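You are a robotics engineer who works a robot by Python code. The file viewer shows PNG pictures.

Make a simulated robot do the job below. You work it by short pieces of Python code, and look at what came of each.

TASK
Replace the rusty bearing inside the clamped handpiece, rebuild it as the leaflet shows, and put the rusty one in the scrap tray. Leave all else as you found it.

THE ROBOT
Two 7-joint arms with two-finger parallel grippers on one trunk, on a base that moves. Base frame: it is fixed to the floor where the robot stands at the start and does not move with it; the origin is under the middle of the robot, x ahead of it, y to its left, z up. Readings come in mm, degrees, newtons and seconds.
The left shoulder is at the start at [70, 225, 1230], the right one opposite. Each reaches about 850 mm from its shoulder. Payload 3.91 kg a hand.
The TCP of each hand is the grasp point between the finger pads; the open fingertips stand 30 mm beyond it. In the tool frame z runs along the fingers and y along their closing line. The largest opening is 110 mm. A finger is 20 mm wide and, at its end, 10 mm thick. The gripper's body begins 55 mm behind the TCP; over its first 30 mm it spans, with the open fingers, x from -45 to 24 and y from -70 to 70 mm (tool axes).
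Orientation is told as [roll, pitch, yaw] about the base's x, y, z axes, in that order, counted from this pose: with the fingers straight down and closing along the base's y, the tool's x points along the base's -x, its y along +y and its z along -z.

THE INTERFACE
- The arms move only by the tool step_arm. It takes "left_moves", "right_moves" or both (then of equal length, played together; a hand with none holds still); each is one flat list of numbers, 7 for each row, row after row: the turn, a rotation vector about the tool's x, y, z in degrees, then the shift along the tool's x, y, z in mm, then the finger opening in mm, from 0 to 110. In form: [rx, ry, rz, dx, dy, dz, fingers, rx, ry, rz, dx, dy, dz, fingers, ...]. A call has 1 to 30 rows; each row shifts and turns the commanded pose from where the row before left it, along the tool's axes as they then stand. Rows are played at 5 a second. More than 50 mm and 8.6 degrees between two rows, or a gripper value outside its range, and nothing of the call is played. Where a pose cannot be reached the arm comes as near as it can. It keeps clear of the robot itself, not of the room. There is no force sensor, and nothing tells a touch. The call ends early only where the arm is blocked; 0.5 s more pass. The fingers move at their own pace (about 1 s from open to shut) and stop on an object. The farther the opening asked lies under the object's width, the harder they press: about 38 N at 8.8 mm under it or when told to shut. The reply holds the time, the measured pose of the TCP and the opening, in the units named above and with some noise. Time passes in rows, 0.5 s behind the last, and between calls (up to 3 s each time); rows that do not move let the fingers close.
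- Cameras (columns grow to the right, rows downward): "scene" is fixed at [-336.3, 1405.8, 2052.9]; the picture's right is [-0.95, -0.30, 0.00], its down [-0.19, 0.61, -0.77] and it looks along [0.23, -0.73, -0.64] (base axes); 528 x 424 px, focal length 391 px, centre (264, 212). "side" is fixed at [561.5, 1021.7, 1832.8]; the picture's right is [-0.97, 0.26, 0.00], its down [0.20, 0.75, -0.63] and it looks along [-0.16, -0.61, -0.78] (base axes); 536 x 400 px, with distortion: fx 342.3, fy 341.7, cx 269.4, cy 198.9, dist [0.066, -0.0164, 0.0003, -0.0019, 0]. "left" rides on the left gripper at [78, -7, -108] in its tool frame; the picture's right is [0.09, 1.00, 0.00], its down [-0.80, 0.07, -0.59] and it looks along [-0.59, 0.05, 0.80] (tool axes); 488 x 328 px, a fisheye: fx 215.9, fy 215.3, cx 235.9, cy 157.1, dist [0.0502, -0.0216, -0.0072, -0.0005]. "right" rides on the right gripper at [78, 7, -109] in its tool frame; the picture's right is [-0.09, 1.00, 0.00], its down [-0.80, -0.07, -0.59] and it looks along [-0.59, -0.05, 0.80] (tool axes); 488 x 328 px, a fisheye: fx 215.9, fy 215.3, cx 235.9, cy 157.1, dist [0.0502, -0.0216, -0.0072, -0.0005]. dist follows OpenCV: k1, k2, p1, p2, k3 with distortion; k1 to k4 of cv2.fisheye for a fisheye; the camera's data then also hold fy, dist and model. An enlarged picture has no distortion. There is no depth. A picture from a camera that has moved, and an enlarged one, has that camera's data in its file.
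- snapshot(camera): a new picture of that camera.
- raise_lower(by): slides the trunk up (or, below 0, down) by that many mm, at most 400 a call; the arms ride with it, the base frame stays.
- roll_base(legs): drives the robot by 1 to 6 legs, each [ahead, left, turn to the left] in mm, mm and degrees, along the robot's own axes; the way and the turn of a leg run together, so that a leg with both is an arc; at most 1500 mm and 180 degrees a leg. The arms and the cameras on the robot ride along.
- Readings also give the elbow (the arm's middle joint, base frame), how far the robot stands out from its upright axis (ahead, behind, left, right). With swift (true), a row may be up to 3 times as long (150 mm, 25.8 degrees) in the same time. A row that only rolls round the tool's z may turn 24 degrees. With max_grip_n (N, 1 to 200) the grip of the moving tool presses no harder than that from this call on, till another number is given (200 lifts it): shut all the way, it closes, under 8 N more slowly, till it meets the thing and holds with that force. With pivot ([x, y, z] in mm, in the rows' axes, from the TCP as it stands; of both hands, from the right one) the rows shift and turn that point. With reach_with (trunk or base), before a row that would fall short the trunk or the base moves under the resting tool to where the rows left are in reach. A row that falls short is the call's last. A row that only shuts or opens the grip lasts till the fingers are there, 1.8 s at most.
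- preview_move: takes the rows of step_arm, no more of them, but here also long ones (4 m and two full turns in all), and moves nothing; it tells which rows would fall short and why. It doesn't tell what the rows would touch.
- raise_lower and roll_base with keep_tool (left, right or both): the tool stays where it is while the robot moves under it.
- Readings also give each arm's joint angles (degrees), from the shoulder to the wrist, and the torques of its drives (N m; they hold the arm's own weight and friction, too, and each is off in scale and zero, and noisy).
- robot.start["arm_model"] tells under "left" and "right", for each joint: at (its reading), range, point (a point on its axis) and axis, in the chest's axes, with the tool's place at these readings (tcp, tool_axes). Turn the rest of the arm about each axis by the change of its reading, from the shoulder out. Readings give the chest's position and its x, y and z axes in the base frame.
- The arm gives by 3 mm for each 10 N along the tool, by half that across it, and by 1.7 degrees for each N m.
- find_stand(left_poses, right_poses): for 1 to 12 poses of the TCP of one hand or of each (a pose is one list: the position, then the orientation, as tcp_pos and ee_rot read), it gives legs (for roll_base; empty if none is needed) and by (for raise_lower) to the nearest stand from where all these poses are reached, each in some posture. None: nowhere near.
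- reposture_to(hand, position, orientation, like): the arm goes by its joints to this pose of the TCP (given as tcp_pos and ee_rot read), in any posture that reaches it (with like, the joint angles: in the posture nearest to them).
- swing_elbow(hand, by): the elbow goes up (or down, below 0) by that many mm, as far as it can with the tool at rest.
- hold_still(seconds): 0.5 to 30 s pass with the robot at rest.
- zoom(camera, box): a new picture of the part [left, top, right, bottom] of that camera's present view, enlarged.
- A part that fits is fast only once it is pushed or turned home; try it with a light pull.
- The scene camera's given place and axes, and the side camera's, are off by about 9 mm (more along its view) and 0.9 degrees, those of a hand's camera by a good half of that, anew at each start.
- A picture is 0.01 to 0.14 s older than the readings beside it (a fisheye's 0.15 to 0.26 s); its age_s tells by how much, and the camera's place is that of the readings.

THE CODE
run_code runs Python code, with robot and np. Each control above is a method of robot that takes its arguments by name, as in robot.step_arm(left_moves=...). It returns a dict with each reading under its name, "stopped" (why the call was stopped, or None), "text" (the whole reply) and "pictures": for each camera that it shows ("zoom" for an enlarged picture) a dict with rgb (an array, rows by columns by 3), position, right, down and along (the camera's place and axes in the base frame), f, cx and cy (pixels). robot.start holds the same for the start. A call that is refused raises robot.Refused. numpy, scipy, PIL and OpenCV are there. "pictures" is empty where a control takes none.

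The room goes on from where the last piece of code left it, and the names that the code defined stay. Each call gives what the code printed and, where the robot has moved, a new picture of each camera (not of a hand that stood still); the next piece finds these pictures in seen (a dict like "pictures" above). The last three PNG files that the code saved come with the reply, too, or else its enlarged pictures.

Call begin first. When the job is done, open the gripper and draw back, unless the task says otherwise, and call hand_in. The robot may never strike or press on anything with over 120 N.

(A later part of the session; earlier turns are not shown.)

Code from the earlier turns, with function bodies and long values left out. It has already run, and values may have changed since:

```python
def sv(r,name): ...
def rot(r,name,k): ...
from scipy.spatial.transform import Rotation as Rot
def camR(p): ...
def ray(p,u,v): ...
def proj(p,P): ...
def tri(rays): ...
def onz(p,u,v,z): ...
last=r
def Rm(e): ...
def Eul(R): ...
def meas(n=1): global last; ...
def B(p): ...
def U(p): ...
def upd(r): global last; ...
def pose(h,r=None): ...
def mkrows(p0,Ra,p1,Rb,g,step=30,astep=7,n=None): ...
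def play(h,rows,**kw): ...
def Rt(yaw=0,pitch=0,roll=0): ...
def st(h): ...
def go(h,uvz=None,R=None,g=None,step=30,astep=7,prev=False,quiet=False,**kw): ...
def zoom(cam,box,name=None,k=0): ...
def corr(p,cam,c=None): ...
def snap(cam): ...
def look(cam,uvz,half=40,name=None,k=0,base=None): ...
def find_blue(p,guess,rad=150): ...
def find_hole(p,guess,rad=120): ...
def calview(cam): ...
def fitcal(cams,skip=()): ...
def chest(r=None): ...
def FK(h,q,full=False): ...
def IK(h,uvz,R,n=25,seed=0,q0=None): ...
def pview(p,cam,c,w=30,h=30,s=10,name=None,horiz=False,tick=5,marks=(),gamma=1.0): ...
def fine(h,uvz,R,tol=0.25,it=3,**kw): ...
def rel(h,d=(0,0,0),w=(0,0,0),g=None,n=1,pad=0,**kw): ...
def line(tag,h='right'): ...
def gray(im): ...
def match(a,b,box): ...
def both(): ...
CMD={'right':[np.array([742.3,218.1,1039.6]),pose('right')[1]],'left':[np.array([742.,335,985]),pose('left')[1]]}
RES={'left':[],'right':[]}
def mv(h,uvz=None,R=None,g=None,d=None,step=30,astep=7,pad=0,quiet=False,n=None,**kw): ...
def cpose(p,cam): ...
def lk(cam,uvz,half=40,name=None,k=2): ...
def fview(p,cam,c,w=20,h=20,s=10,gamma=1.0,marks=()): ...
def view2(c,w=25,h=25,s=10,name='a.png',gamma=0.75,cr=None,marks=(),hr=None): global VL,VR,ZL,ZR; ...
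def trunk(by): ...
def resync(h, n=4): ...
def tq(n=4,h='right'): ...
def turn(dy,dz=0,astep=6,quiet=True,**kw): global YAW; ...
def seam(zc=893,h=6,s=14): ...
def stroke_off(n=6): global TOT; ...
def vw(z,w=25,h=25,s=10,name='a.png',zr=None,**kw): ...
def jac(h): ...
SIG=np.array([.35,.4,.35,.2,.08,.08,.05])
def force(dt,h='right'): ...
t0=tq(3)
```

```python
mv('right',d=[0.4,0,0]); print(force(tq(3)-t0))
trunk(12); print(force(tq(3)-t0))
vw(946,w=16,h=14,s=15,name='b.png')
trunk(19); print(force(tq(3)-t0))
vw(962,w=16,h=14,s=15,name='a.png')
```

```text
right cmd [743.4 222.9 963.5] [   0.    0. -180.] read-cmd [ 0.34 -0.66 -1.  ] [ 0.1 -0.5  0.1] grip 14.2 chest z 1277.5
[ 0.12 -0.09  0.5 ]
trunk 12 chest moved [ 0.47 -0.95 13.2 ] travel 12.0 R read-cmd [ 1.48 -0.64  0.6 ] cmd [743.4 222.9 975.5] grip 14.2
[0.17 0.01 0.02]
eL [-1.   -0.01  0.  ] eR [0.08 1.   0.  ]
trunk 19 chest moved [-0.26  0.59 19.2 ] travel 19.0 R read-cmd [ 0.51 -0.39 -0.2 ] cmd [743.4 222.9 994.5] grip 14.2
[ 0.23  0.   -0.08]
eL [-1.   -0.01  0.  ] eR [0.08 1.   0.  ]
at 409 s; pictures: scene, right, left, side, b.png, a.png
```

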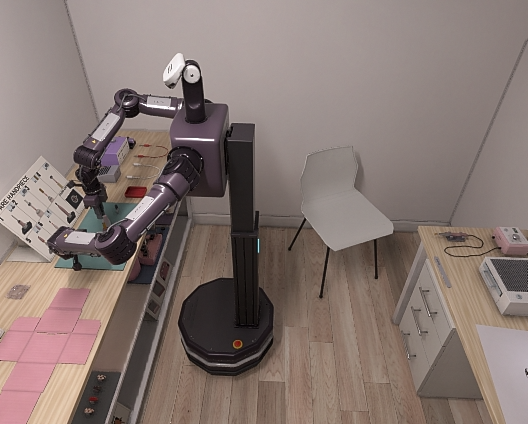

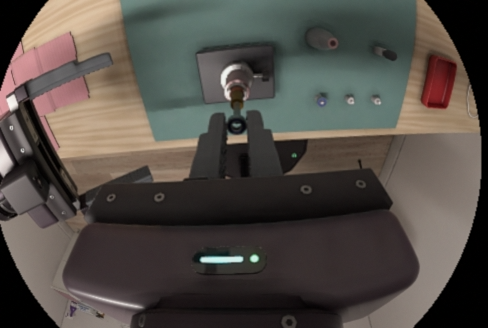

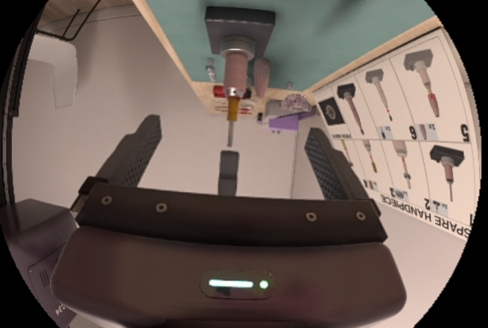

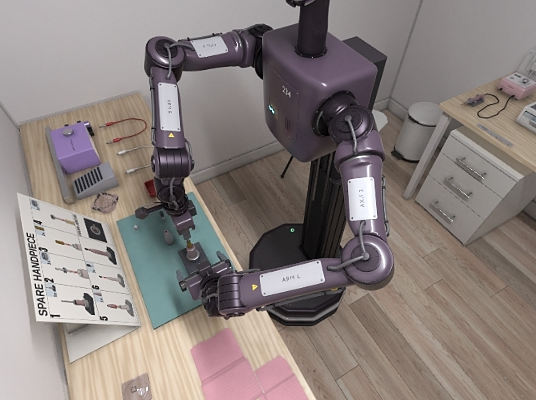

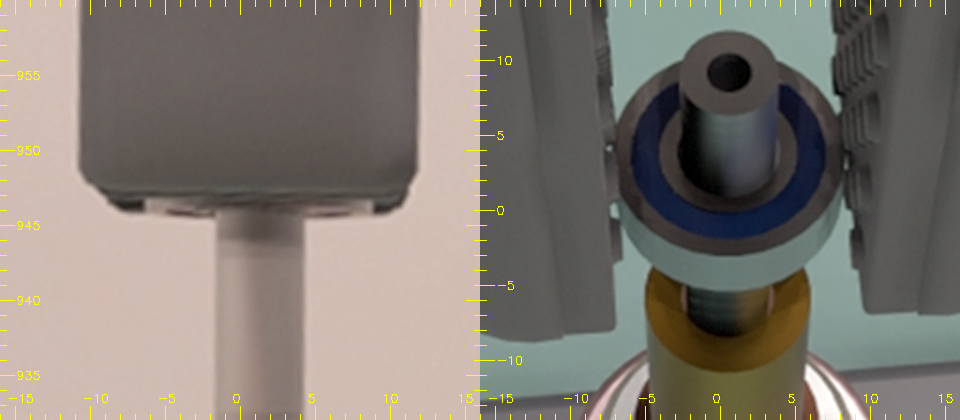

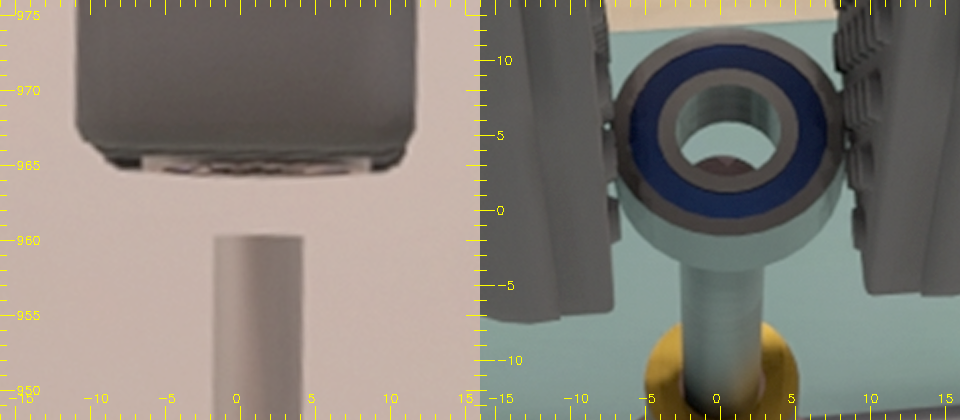

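```python
mv('right',d=[0,0,15])
mv('right',[699,54,1009.5])
trunk(-26.5)
mv('left',[665,345,890],Rt(-90,-54))
mv('right',[699,54,900],step=20)
mv('right',[699,54,872],step=10)
vw(833,w=16,h=18,s=15,name='a.png')
```

```text
right cmd [ 743.4  222.9 1009.5] [   0.    0. -180.] read-cmd [-0.34 -0.89  1.8 ] [-0.1 -0.2 -0. ] grip 14.2 chest z 1310.0
right cmd [ 699.    54.  1009.5] [   0.    0. -180.] read-cmd [-1.11  0.18  0.2 ] [ 0.1 -0.3  0.1] grip 14.2 chest z 1310.7
trunk -26.5 chest moved [ -0.75   0.3  -25.8 ] travel -26.0 R read-cmd [-1.15 -1.16 -0.8 ] cmd [699.  54. 983.] grip 14.2
left cmd [665. 345. 890.] [ -0. -54. -90.] read-cmd [ 1.14 -0.05 -1.3 ] [-0.2   0.12  0.14] grip 109.8 chest z 1284.8
right cmd [699.  54. 900.] [   0.    0. -180.] read-cmd [-0.14 -0.08 -1.9 ] [-0.1 -0.1 -0.1] grip 14.2 chest z 1284.8
right cmd [699.  54. 872.] [   0.    0. -180.] read-cmd [ 0.86  0.18 -0.3 ] [-0.1 -0.3  0.1] grip 14.2 chest z 1284.9
eL [-1.   -0.09  0.  ] eR [0.08 1.   0.  ]
at 418 s; pictures: scene, right, left, side, a.png
```

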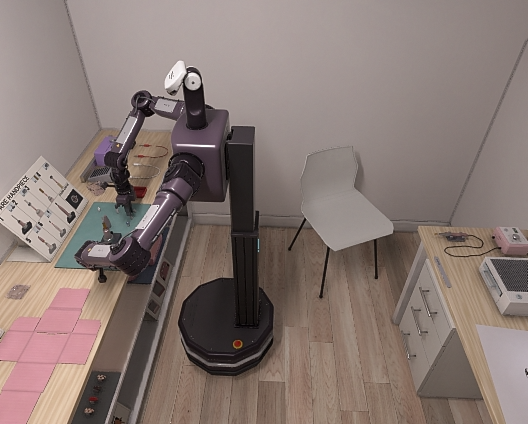

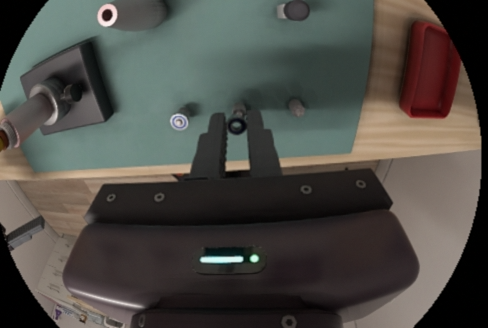

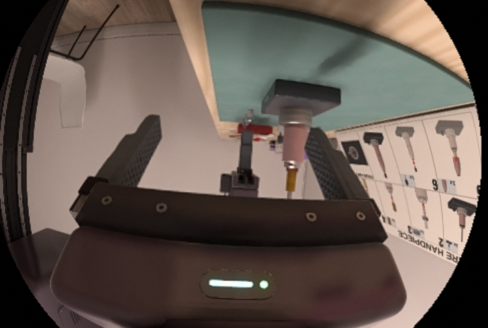

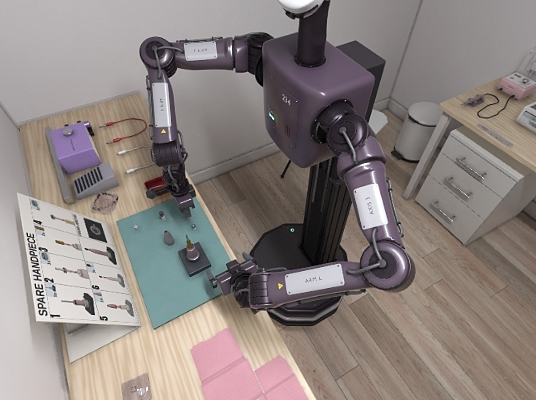

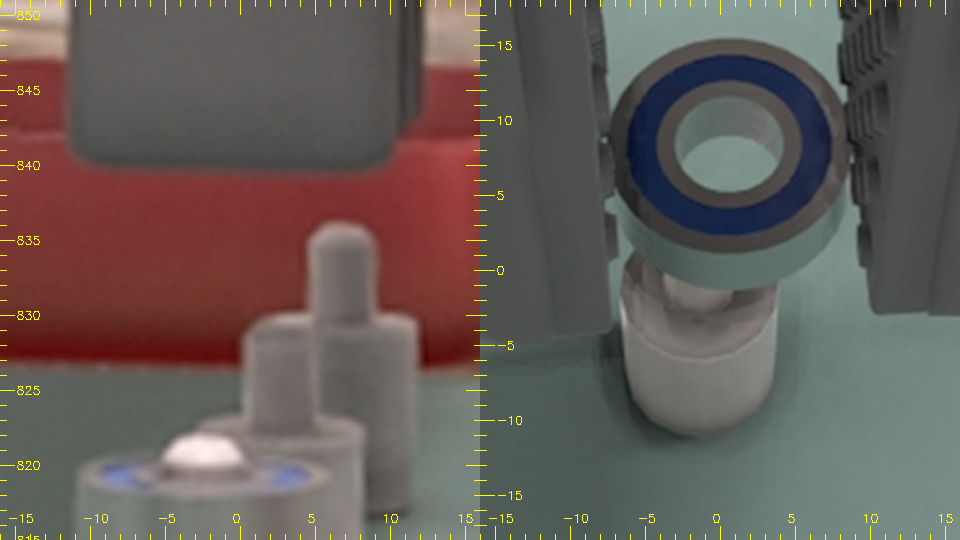

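```python
mv('right',d=[-1.3,-1.9,-10.5],step=6)
vw(830,w=16,h=14,s=15,name='a.png')
```

```text
right cmd [697.7  52.1 861.5] [   0.    0. -180.] read-cmd [ 1.34 -1.02 -0.3 ] [ 0.  -0.2  0.1] grip 14.2 chest z 1279.3
eL [-1.   -0.08  0.  ] eR [0.08 1.   0.  ]
at 420 s; pictures: scene, right, side, a.png
```

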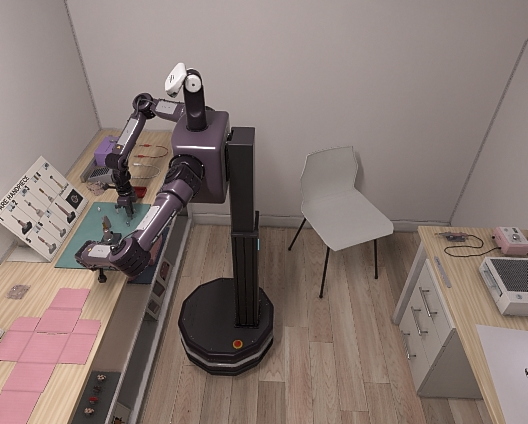

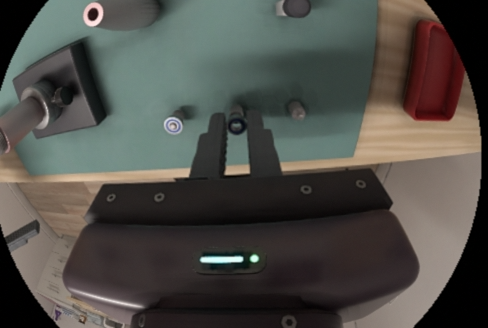

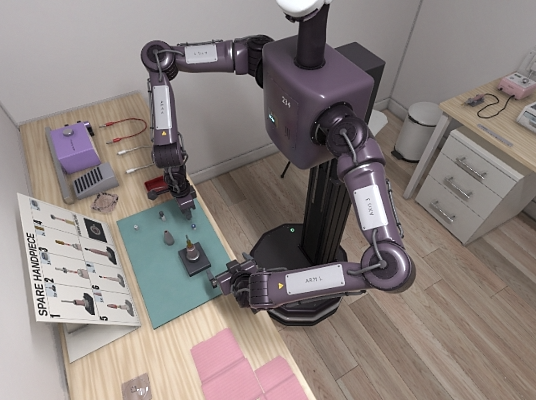

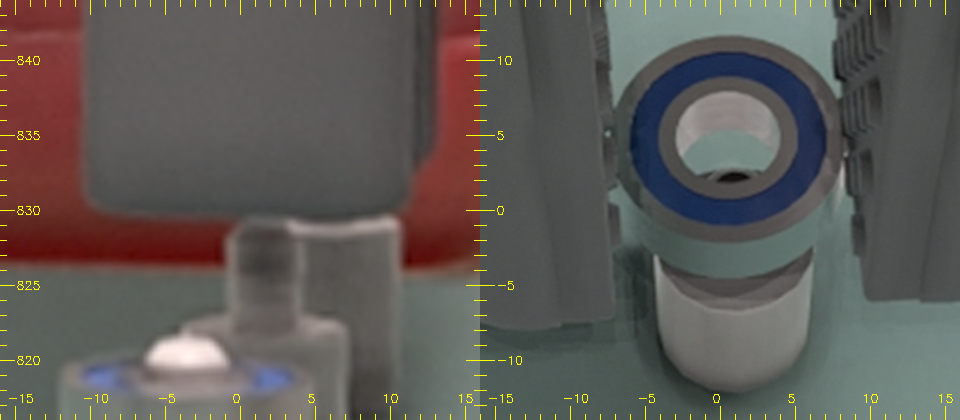

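```python
t0=tq(3)
trunk(-5); print(force(tq(3)-t0))
trunk(-3); print(force(tq(3)-t0))
vw(826,w=16,h=14,s=15,name='a.png')
```

```text
trunk -5 chest moved [-0.58  0.15 -4.7 ] travel -5.0 R read-cmd [ 2.24  0.82 -0.5 ] cmd [697.7  52.1 856.5] grip 14.2
[-0.15  0.1   0.39]
trunk -3 chest moved [ 0.21  1.6  -4.5 ] travel -3.0 R read-cmd [ 0.57 -0.81  0.2 ] cmd [697.7  52.1 853.5] grip 14.2
[ 0.2   0.38 -0.09]
eL [-1.   -0.08  0.  ] eR [0.08 1.   0.  ]
at 428 s; pictures: scene, right, left, side, a.png
```

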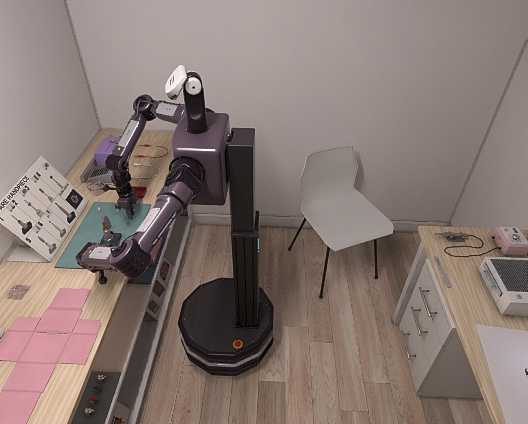

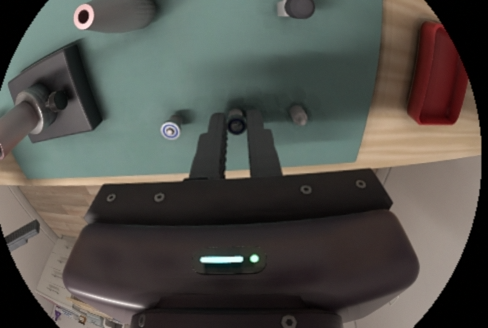

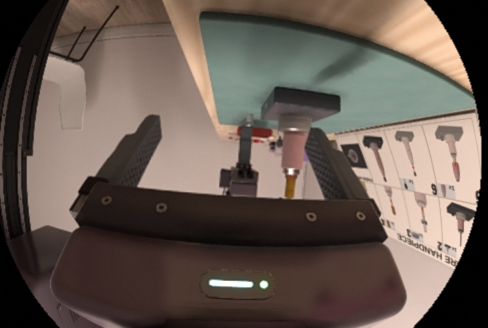

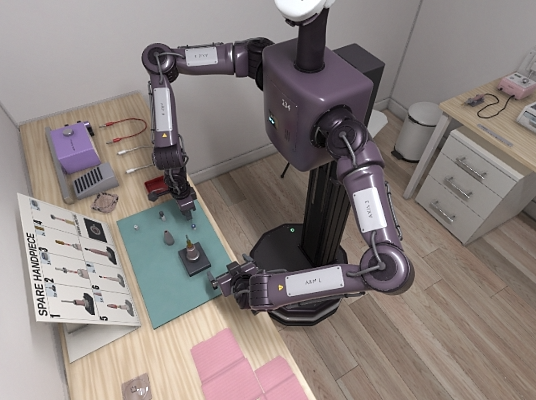

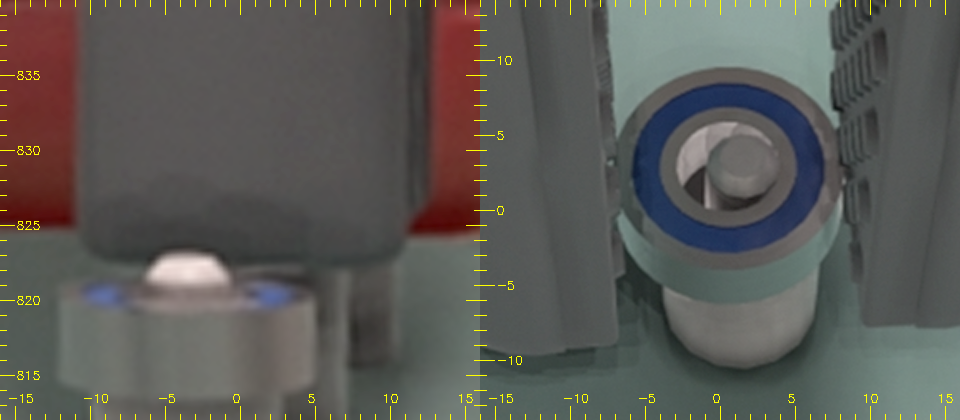

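```python
def touch(maxd,thr=2.0,step=0.7,t0=None):
    t0=tq(3) if t0 is None else t0
    for i in range(int(np.ceil(maxd/step))):
        mv('right',d=[0,0,-step],quiet=True); F=force(tq(3)-t0); print(' z',round(CMD['right'][0][2],2),F)
        if F[2]>thr or np.hypot(F[0],F[1])>6: return True
    return False
mv('right',d=[0,0.6,0])
print(touch(3.5,1.8,t0=t0))
vw(826,w=16,h=14,s=15,name='a.png')
```

```text
right cmd [697.7  52.7 853.5] [   0.    0. -180.] read-cmd [ 0.64 -1.54 -1.5 ] [ 0.  -0.3  0.1] grip 14.2 chest z 1270.2
 z 852.8 [ 0.05  0.22 -0.55]
 z 852.1 [0.14 0.63 1.2 ]
 z 851.4 [-0.32  0.54  4.32]
True
eL [-1.   -0.08  0.  ] eR [0.08 1.   0.  ]
at 434 s; pictures: scene, side, a.png
```

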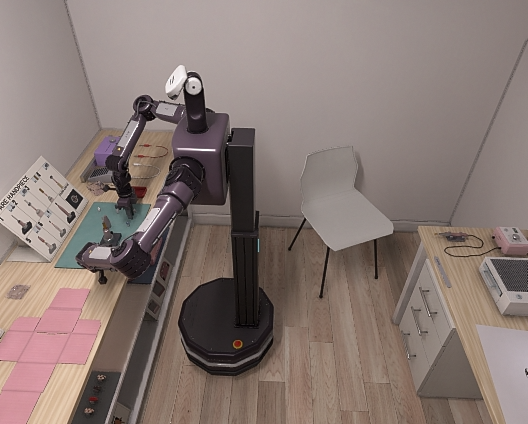

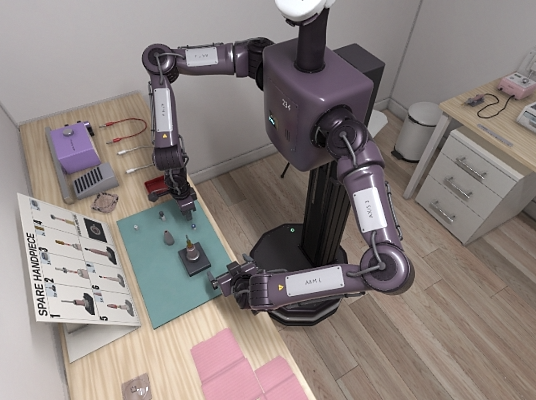

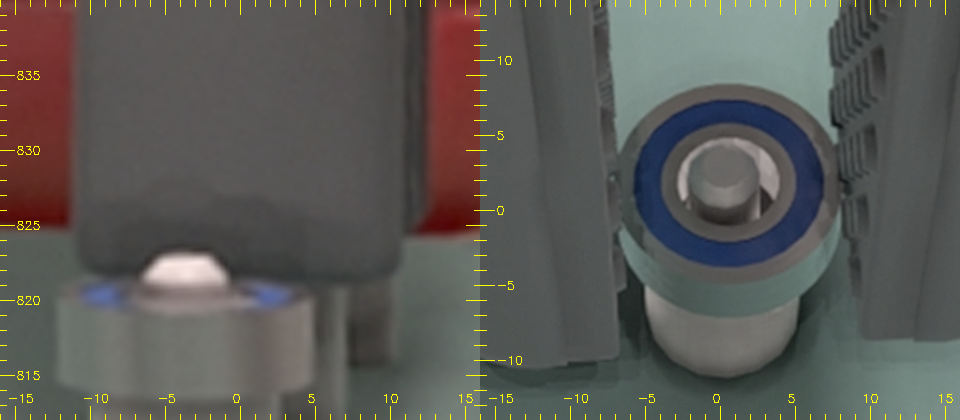

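```python
mv('right',d=[0,0,1]); PEGB=CMD['right'][0].copy()
mv('right',g=26); meas()
trunk(14)
vw(826,w=16,h=14,s=15,name='b.png')
mv('right',[698,53,1010],step=25)
mv('left',[743,345,930],Rt(-90,-58))
mv('right',[743.2,222.9,1010])
mv('right',[743.2,222.9,946],step=12)
vw(918,w=20,h=25,s=12)
```

```text
right cmd [697.7  52.7 852.4] [   0.    0. -180.] read-cmd [ 1.32 -1.3   0.2 ] [ 0.  -0.4  0.1] grip 14.2 chest z 1270.3
right cmd [697.7  52.7 852.4] [   0.    0. -180.] read-cmd [ 1.4  -1.01 -1.2 ] [-0.1 -0.3  0.1] grip 26.2 chest z 1270.3
trunk 14 chest moved [-1.01  0.47 12.2 ] travel 14.0 R read-cmd [ 1.34  0.35 -1.6 ] cmd [697.7  52.7 866.4] grip 26.2
eL [-1.   -0.08  0.  ] eR [0.08 1.   0.  ]
right cmd [ 698.   53. 1010.] [   0.    0. -180.] read-cmd [ 1.53 -2.04  0.9 ] [ 0.  -0.4  0.1] grip 26.2 chest z 1280.2
left cmd [743. 345. 930.] [ -0. -58. -90.] read-cmd [ 1.38 -0.93  0.3 ] [0.1  0.32 0.09] grip 109.8 chest z 1279.9
right cmd [ 743.2  222.9 1010. ] [   0.    0. -180.] read-cmd [ 0.67 -1.72  0.8 ] [ 0.  -0.3  0.1] grip 26.2 chest z 1280.6
right cmd [743.2 222.9 946. ] [   0.    0. -180.] read-cmd [ 2.16 -1.18 -0.7 ] [-0.1 -0.3  0.1] grip 26.2 chest z 1280.6
eL [-1.   -0.01  0.  ] eR [0.08 1.   0.  ]
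at 444 s; pictures: scene, right, left, side, b.png, a.png
```

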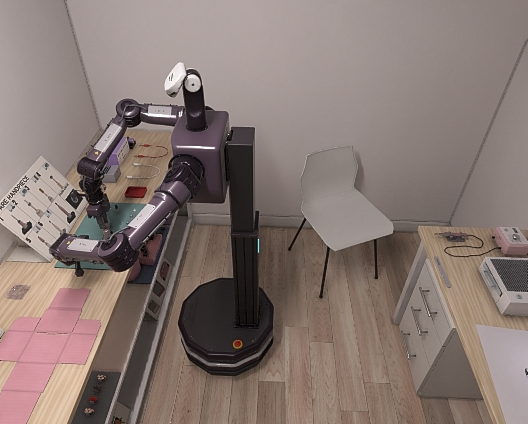

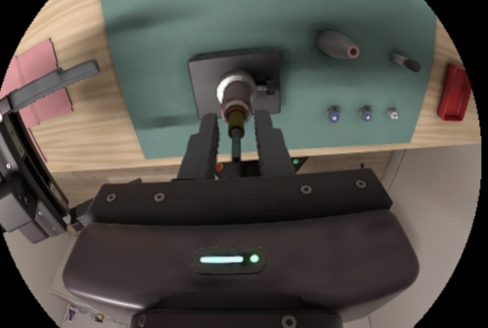

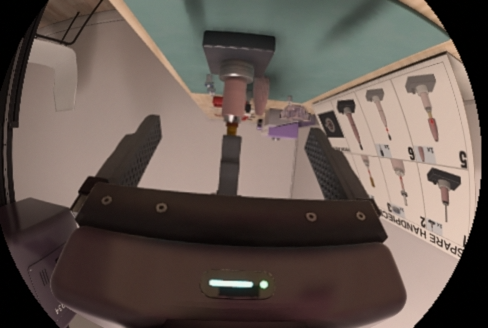

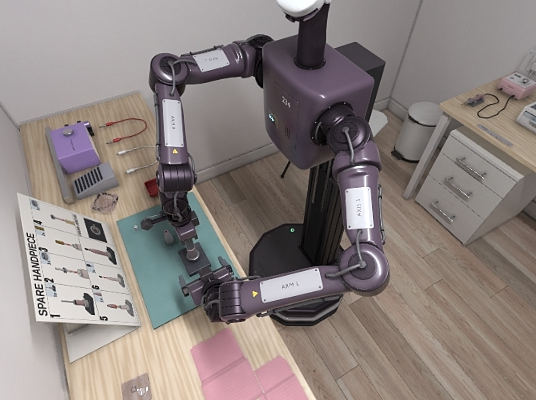

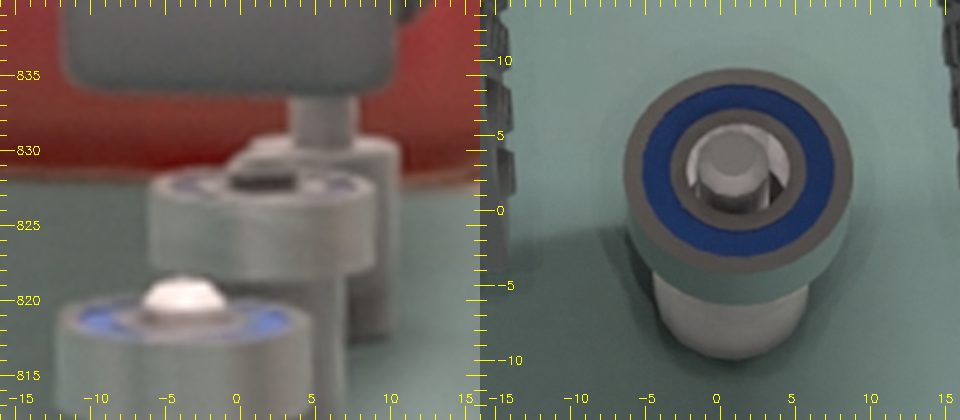

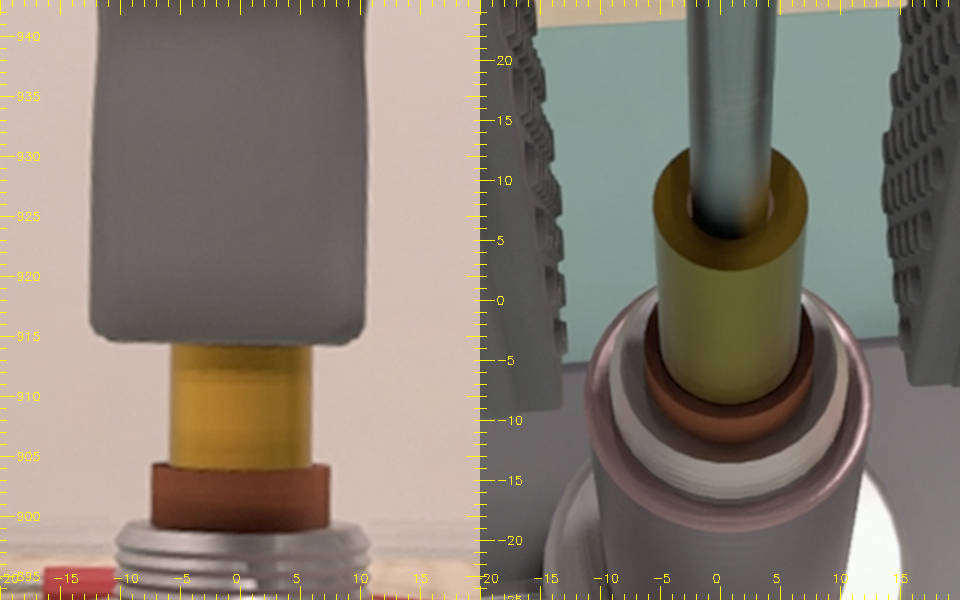

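```python
def fixtilt(h,n=10):
    a=np.mean(RES[h][-n:],0)[3:]; print('tilt',a); R=CMD[h][1]
    CMD[h][1]=Rot.from_rotvec(np.radians(B(a))).as_matrix()@R; mv(h,R=R)
fixtilt('right',12)
mv('right',d=[-0.8,0.3,0])
vw(918,w=20,h=18,s=12,name='b.png'); t0=tq(3)
mv('right',g=0,max_grip_n=15); print(force(tq(3)-t0))
trunk(5); print(force(tq(3)-t0))
vw(918,w=20,h=18,s=12)
```

```text
tilt [-0.03 -0.32  0.08]
right cmd [743.2 222.9 946. ] [   0.    0. -180.] read-cmd [ 1.19 -0.93 -1.8 ] [-0.1 -0.3  0.1] grip 26.2 chest z 1280.6
right cmd [742.4 223.2 946. ] [   0.    0. -180.] read-cmd [ 1.4   0.06 -1.4 ] [-0.1 -0.3  0.1] grip 26.2 chest z 1280.6
eL [-1.   -0.01  0.  ] eR [0.08 1.   0.  ]
right cmd [742.4 223.2 946. ] [   0.    0. -180.] read-cmd [ 1.14  0.24 -1.2 ] [ 0.   0.1 -0. ] grip 10.8 chest z 1280.6
[ 0.7  -0.52 -0.54]
trunk 5 chest moved [-0.72  0.4   3.5 ] travel 5.0 R read-cmd [ 1.23 -1.75 -0.5 ] cmd [742.4 223.2 951. ] grip 10.8
[ 1.74 -0.39 -0.39]
eL [-1.   -0.01  0.  ] eR [0.08 1.   0.  ]
at 454 s; pictures: scene, right, left, side, b.png, a.png
```

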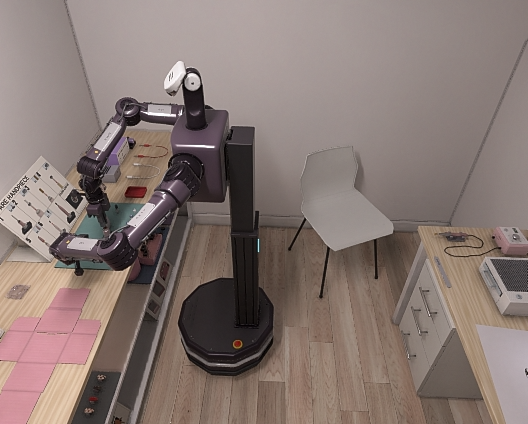

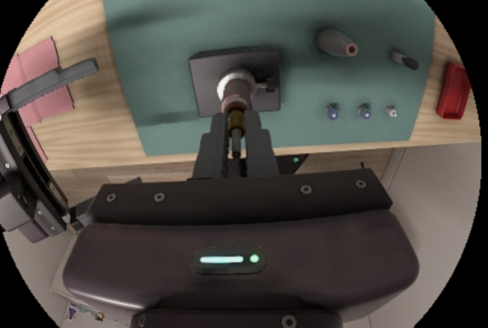

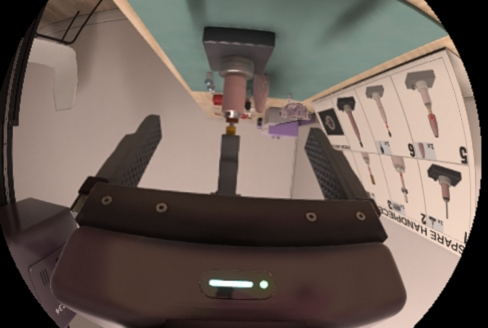

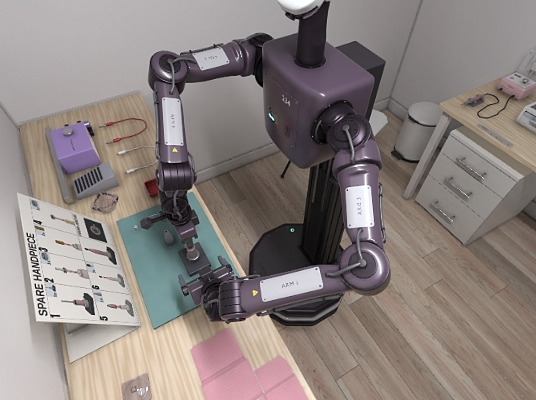

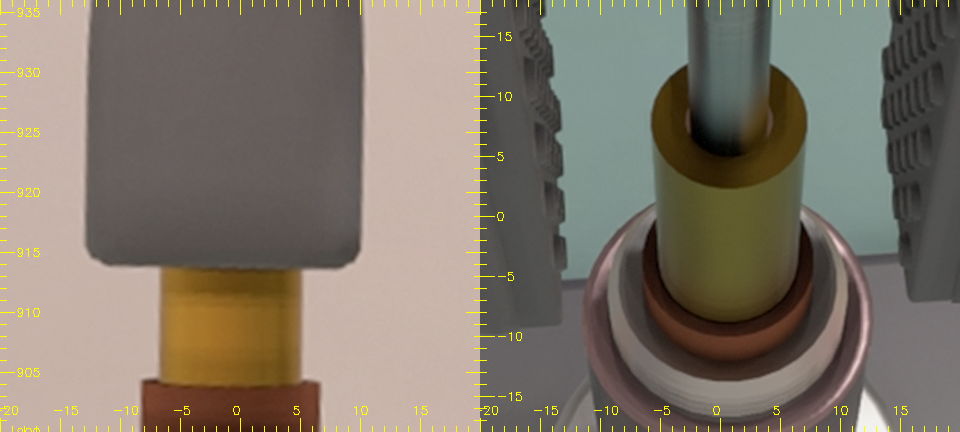

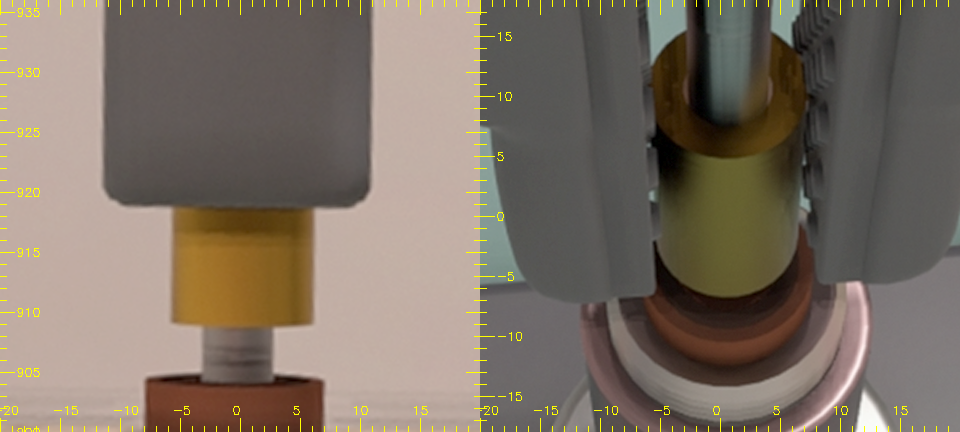

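```python
mv('right',d=[0.4,0,0]); print(force(tq(2)-t0))
trunk(20); print(force(tq(2)-t0))
trunk(20); print(force(tq(2)-t0))
trunk(17); print(force(tq(2)-t0))
vw(962,w=16,h=14,s=15,name='b.png')
mv('right',d=[0,0,15])
mv('right',[697.7,2.7,1023])
trunk(-62)
mv('left',[655,345,890],Rt(-90,-54))
mv('right',[697.7,2.7,900],step=20)
mv('right',[697.7,2.7,877],step=10)
vw(832,w=16,h=16,s=15,name='a.png')
```

```text
right cmd [742.8 223.2 951. ] [   0.    0. -180.] read-cmd [ 0.83 -1.75 -0.5 ] [ 0.   0.1 -0. ] grip 10.8 chest z 1284.1
[ 1.96 -0.35 -0.04]
trunk 20 chest moved [ 0.53  0.07 18.7 ] travel 20.0 R read-cmd [ 0.7 -1.1 -1.2] cmd [742.8 223.2 971. ] grip 10.8
[ 1.62 -0.85 -0.56]
trunk 20 chest moved [-0.84  1.15 22.8 ] travel 20.0 R read-cmd [ 0.76 -0.08 -2.4 ] cmd [742.8 223.2 991. ] grip 10.8
[ 0.18  0.14 -0.21]
trunk 17 chest moved [ 1.08 -1.01 17.6 ] travel 17.0 R read-cmd [ 0.39 -0.29 -1.7 ] cmd [ 742.8  223.2 1008. ] grip 10.8
[ 0.07  0.06 -0.01]
eL [-1.   -0.01  0.  ] eR [0.08 1.   0.  ]
right cmd [ 742.8  223.2 1023. ] [   0.    0. -180.] read-cmd [ 0.75 -0.9  -1.  ] [0.2 0.1 0.1] grip 10.8 chest z 1343.2
right cmd [ 697.7    2.7 1023. ] [   0.    0. -180.] read-cmd [ 0.48 -1.01 -2.9 ] [0.2 0.2 0.1] grip 10.8 chest z 1341.1
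trunk -62 chest moved [ -2.14  -0.27 -59.7 ] travel -62.0 R read-cmd [-0.75 -0.59 -1.2 ] cmd [697.7   2.7 961. ] grip 10.8
left cmd [655. 345. 890.] [ -0. -54. -90.] read-cmd [ 0.6 -0.8 -0.2] [-0.2   0.12  0.24] grip 109.8 chest z 1281.4
right cmd [697.7   2.7 900. ] [   0.    0. -180.] read-cmd [ 1.07 -0.34 -0.5 ] [ 0.   0.2 -0.1] grip 10.8 chest z 1281.4
right cmd [697.7   2.7 877. ] [   0.    0. -180.] read-cmd [ 0.12 -0.82 -1.3 ] [-0.   0.2  0.1] grip 10.8 chest z 1277.4
eL [-1.  -0.1  0. ] eR [0.08 1.   0.  ]
at 472 s; pictures: scene, right, left, side, b.png, a.png
```

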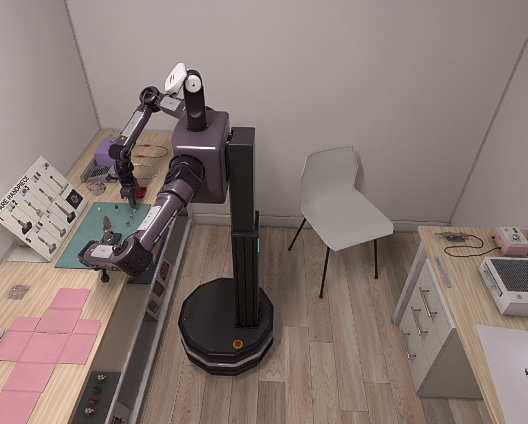

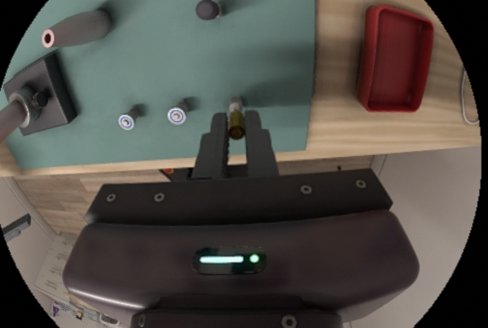

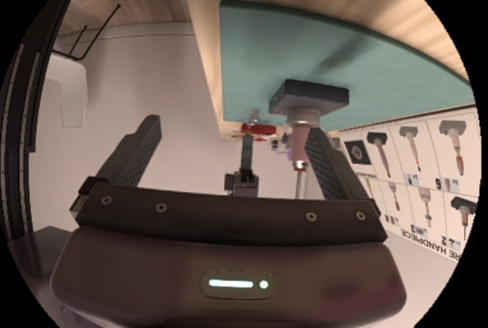

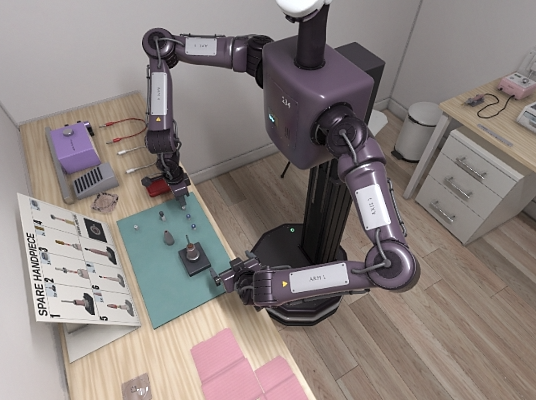

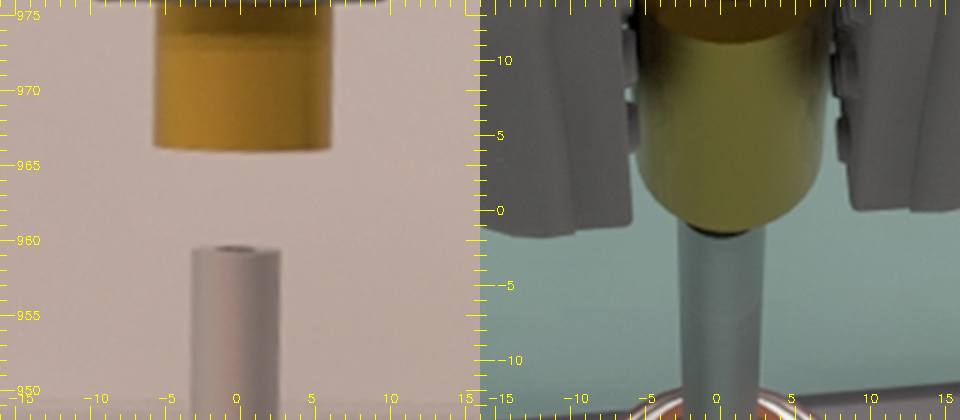

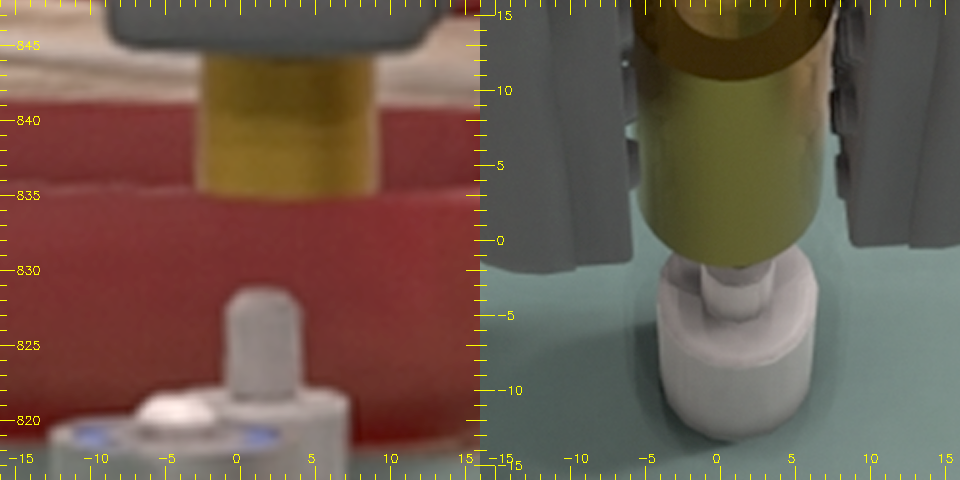

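```python
mv('right',d=[1.5,0.35,-4.5])
vw(830,w=14,h=12,s=17,name='a.png')
```

```text
right cmd [699.2    3.05 872.5 ] [   0.    0. -180.] read-cmd [-0.94 -1.07 -2.5 ] [ 0.   0.2 -0. ] grip 10.8 chest z 1277.4
eL [-1.  -0.1  0. ] eR [0.08 1.   0.  ]
at 473 s; pictures: scene, right, side, a.png
```

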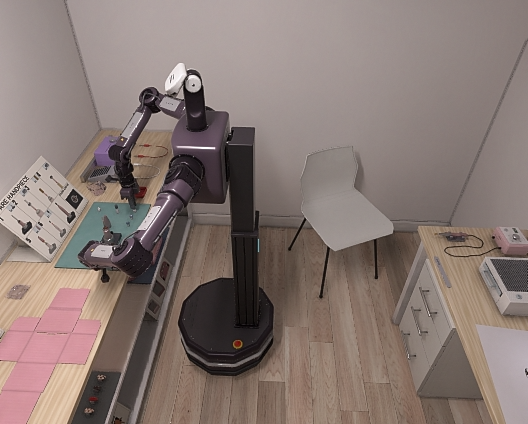

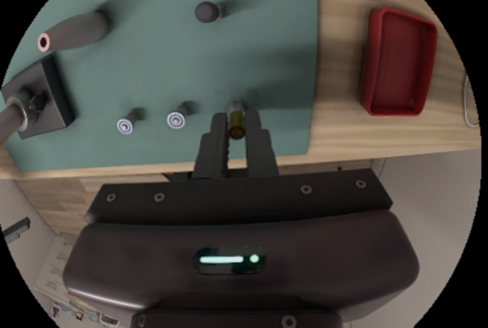

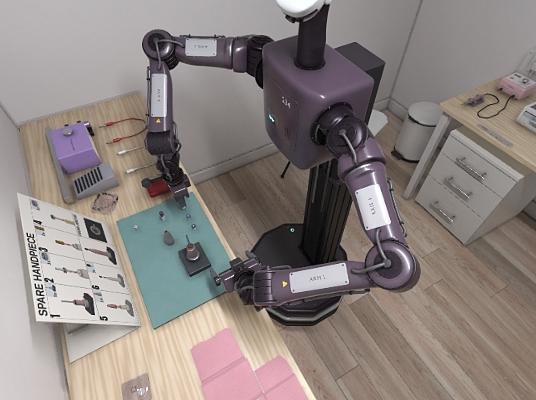

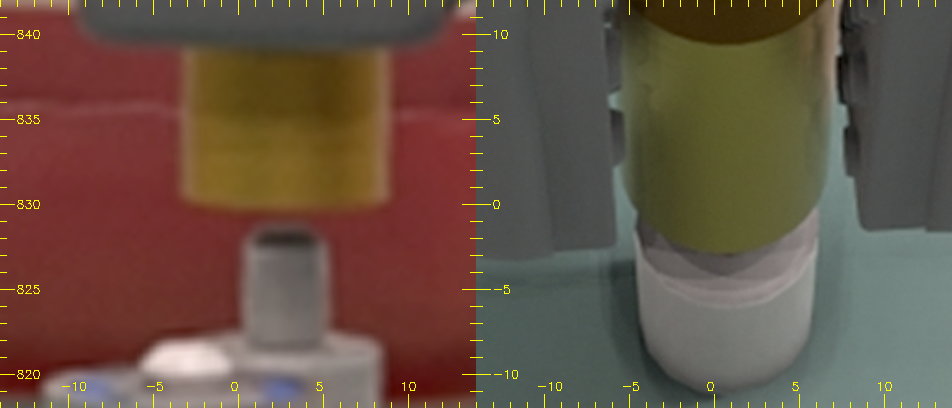

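```python
t0=tq(3)
trunk(-7); F=force(tq(3)-t0); print(F)
if F[2]<1.5:
    ok=touch(4,1.8,t0=t0); print(ok)
    if ok and CMD['right'][0][2]<865:
        mv('right',d=[0,0,0.8]); PEGA=CMD['right'][0].copy()
        mv('right',g=24); meas(); trunk(25)
vw(834,w=16,h=20,s=12,name='a.png')
```

```text
trunk -7 chest moved [-1.21  0.11 -1.6 ] travel -7.0 R read-cmd [-0.77 -1.22 -1.3 ] cmd [699.2    3.05 865.5 ] grip 10.8
[ 0.21 -0.16  0.06]
 z 864.8 [ 0.01 -0.12 -0.01]
 z 864.1 [ 0.06  0.09 -0.53]
 z 863.4 [0.26 0.04 0.97]
 z 862.7 [ 0.24 -0.04  1.08]
 z 862.0 [1.28 0.41 3.28]
True
right cmd [699.2    3.05 862.8 ] [   0.    0. -180.] read-cmd [ 0.15 -0.84 -0.3 ] [ 0.1 -0.  -0.1] grip 10.8 chest z 1274.7
right cmd [699.2    3.05 862.8 ] [   0.    0. -180.] read-cmd [-0.11 -0.26 -2.3 ] [ 0.   0.1 -0.1] grip 24.0 chest z 1274.6
trunk 25 chest moved [-0.24 -1.7  25.9 ] travel 25.0 R read-cmd [ 0.23 -0.14 -2.5 ] cmd [699.2    3.05 887.8 ] grip 24.0
eL [-1.  -0.1  0. ] eR [0.08 1.   0.  ]
at 491 s; pictures: scene, right, left, side, a.png
```

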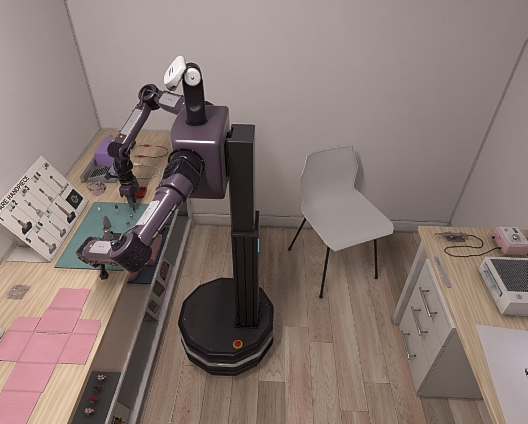

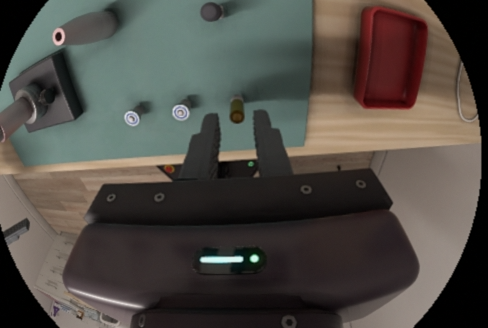

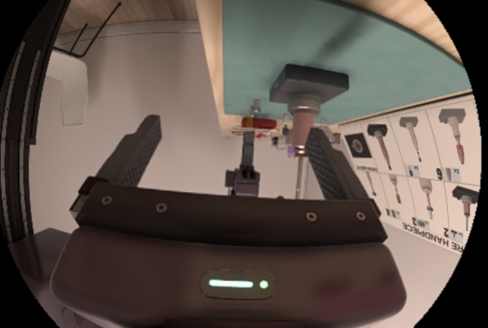

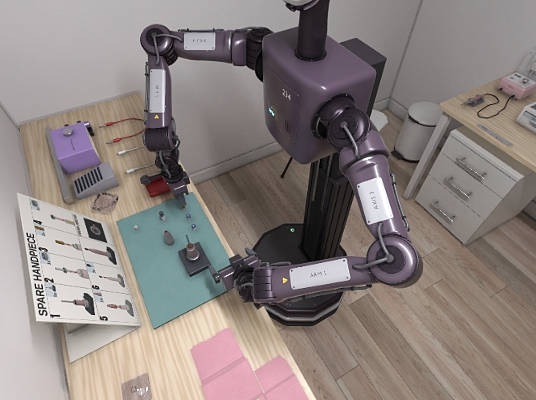

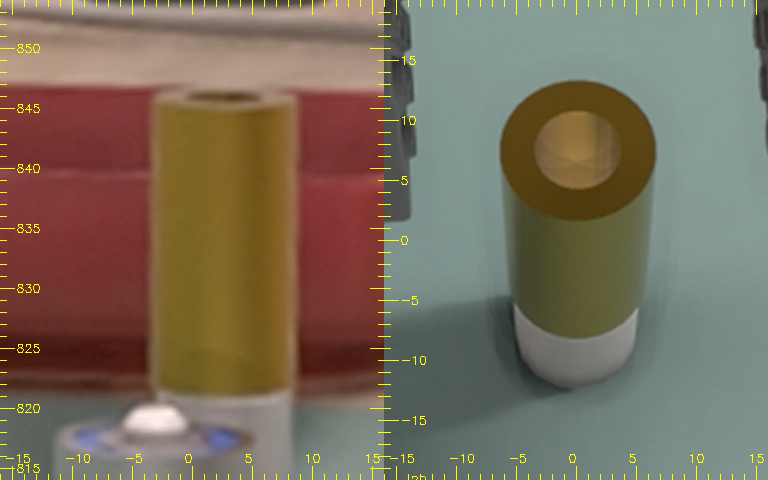

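```python
mv('right',[699,3,1030],step=25,g=27)
trunk(-20)
mv('left',[743,345,912],Rt(-90,-58))
mv('right',[743.2,222.9,1010])
mv('right',[743.2,222.9,938],step=12)
vw(904,w=18,h=16,s=14)
```

```text
right cmd [ 699.    3. 1030.] [   0.    0. -180.] read-cmd [-1.09 -1.55 -2.4 ] [ 0.   0.1 -0.1] grip 27.0 chest z 1295.5
trunk -20 chest moved [ -0.39   0.1  -15.4 ] travel -20.0 R read-cmd [ 0.44 -1.64 -2.4 ] cmd [ 699.    3. 1010.] grip 27.0
left cmd [743. 345. 912.] [ -0. -58. -90.] read-cmd [ 1.06 -3.33 -0.1 ] [-0.    0.26  0.28] grip 109.8 chest z 1280.1
right cmd [ 743.2  222.9 1010. ] [   0.    0. -180.] read-cmd [ 1.24 -1.15 -2.2 ] [ 0.   0.3 -0. ] grip 27.0 chest z 1280.2
right cmd [743.2 222.9 938. ] [   0.    0. -180.] read-cmd [-1.95 -0.31 -2.4 ] [ 0.   0.3 -0. ] grip 27.0 chest z 1280.2
eL [-1.   -0.01  0.  ] eR [0.08 1.   0.  ]
at 499 s; pictures: scene, right, left, side, a.png
```

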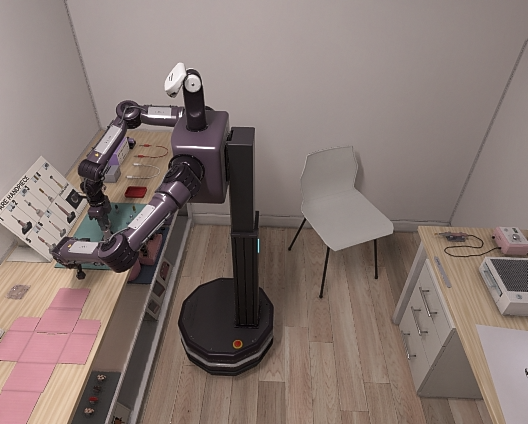

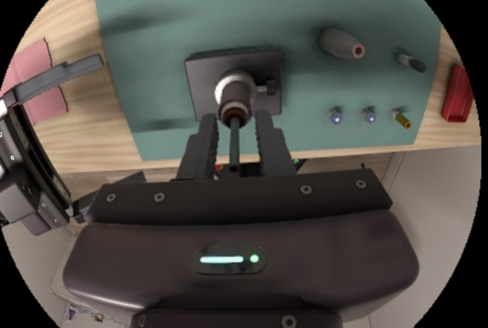

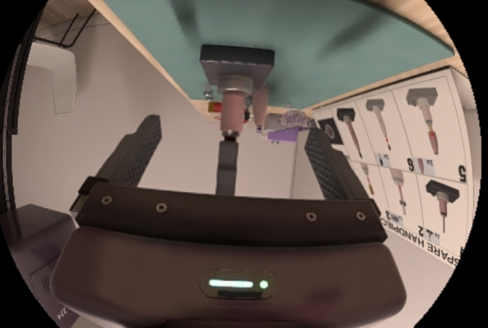

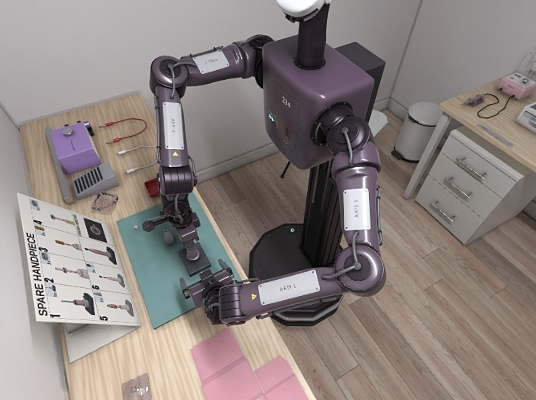

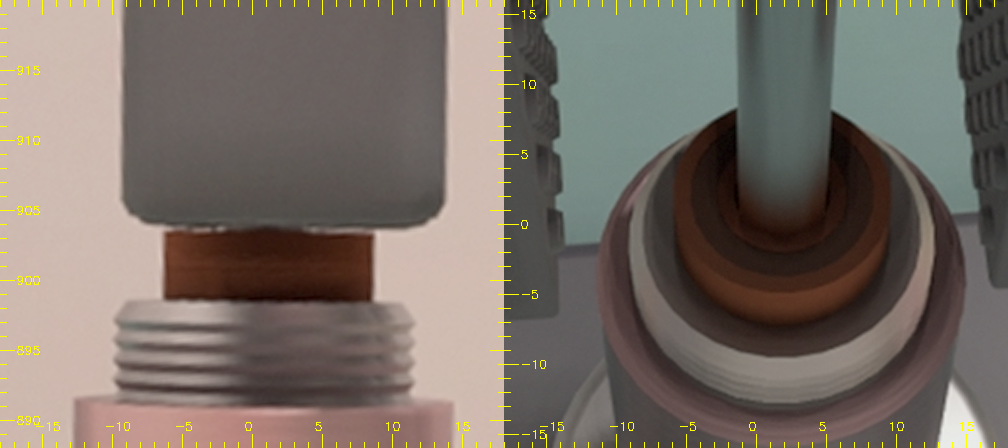

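```python
CMD['right'][0]+=[-1.0,-0.8,-3.2]
mv('right',d=[1.3,1.25,0]); t0=tq(3)
mv('right',d=[0,0,-4.0],n=2); print(force(tq(2)-t0))
vw(902,w=18,h=12,s=14)
```

```text
right cmd [743.5  223.35 934.8 ] [   0.    0. -180.] read-cmd [ 0.53 -1.18 -0.4 ] [ 0.   0.3 -0. ] grip 27.0 chest z 1280.2
right cmd [743.5  223.35 930.8 ] [   0.    0. -180.] read-cmd [ 0.17 -0.98  1.2 ] [ 0.   0.2 -0. ] grip 27.0 chest z 1280.2
[-0.    0.13 -0.01]
eL [-1.   -0.01  0.  ] eR [0.08 1.   0.  ]
at 504 s; pictures: scene, right, side, a.png
```

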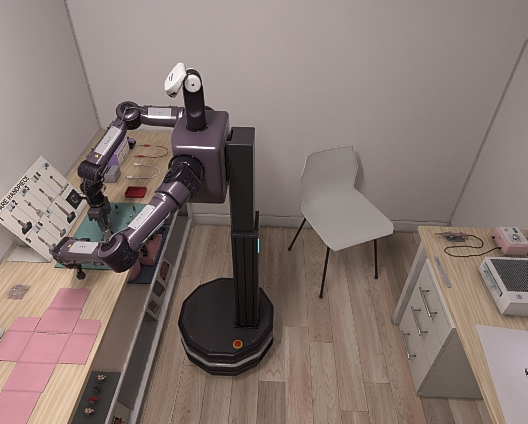

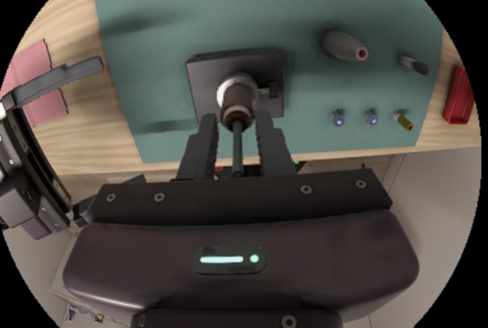

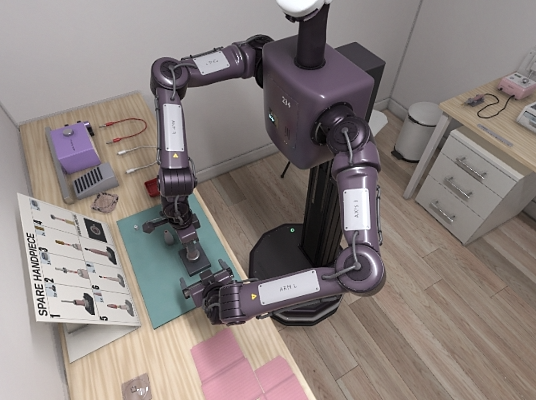

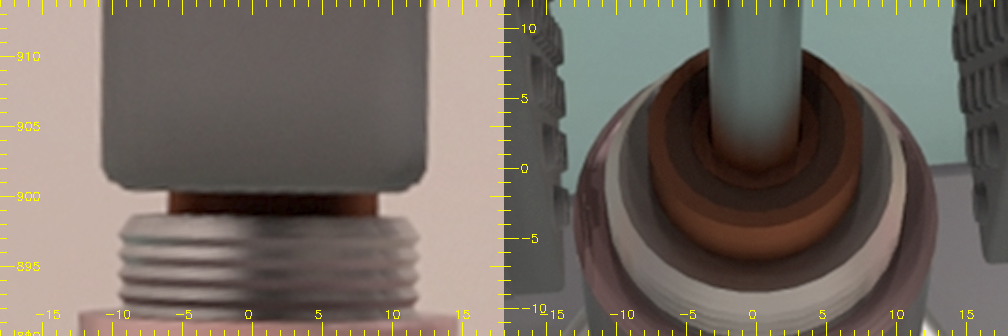

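```python
mv('right',d=[-0.2,-0.3,-0.7]); print(force(tq(2)-t0))
mv('right',g=0,max_grip_n=20); print(force(tq(3)-t0))
trunk(3); print(force(tq(3)-t0))
vw(904,w=18,h=12,s=14)
```

```text
right cmd [743.3  223.05 930.1 ] [   0.    0. -180.] read-cmd [ 0.33  0.36 -0.4 ] [ 0.   0.2 -0. ] grip 27.0 chest z 1280.2
[-0.09  0.19 -0.13]
right cmd [743.3  223.05 930.1 ] [   0.    0. -180.] read-cmd [0.48 0.53 1.1 ] [ 0.2  0.4 -0. ] grip 14.0 chest z 1280.2
[-0.27 -0.27  0.32]
trunk 3 chest moved [-0.5   0.44  0.7 ] travel 3.0 R read-cmd [-0.63 -0.94 -0.1 ] cmd [743.3  223.05 933.1 ] grip 14.0
[-0.17 -0.09  0.04]
eL [-1.   -0.01  0.  ] eR [0.08 1.   0.  ]
at 512 s; pictures: scene, right, left, side, a.png
```

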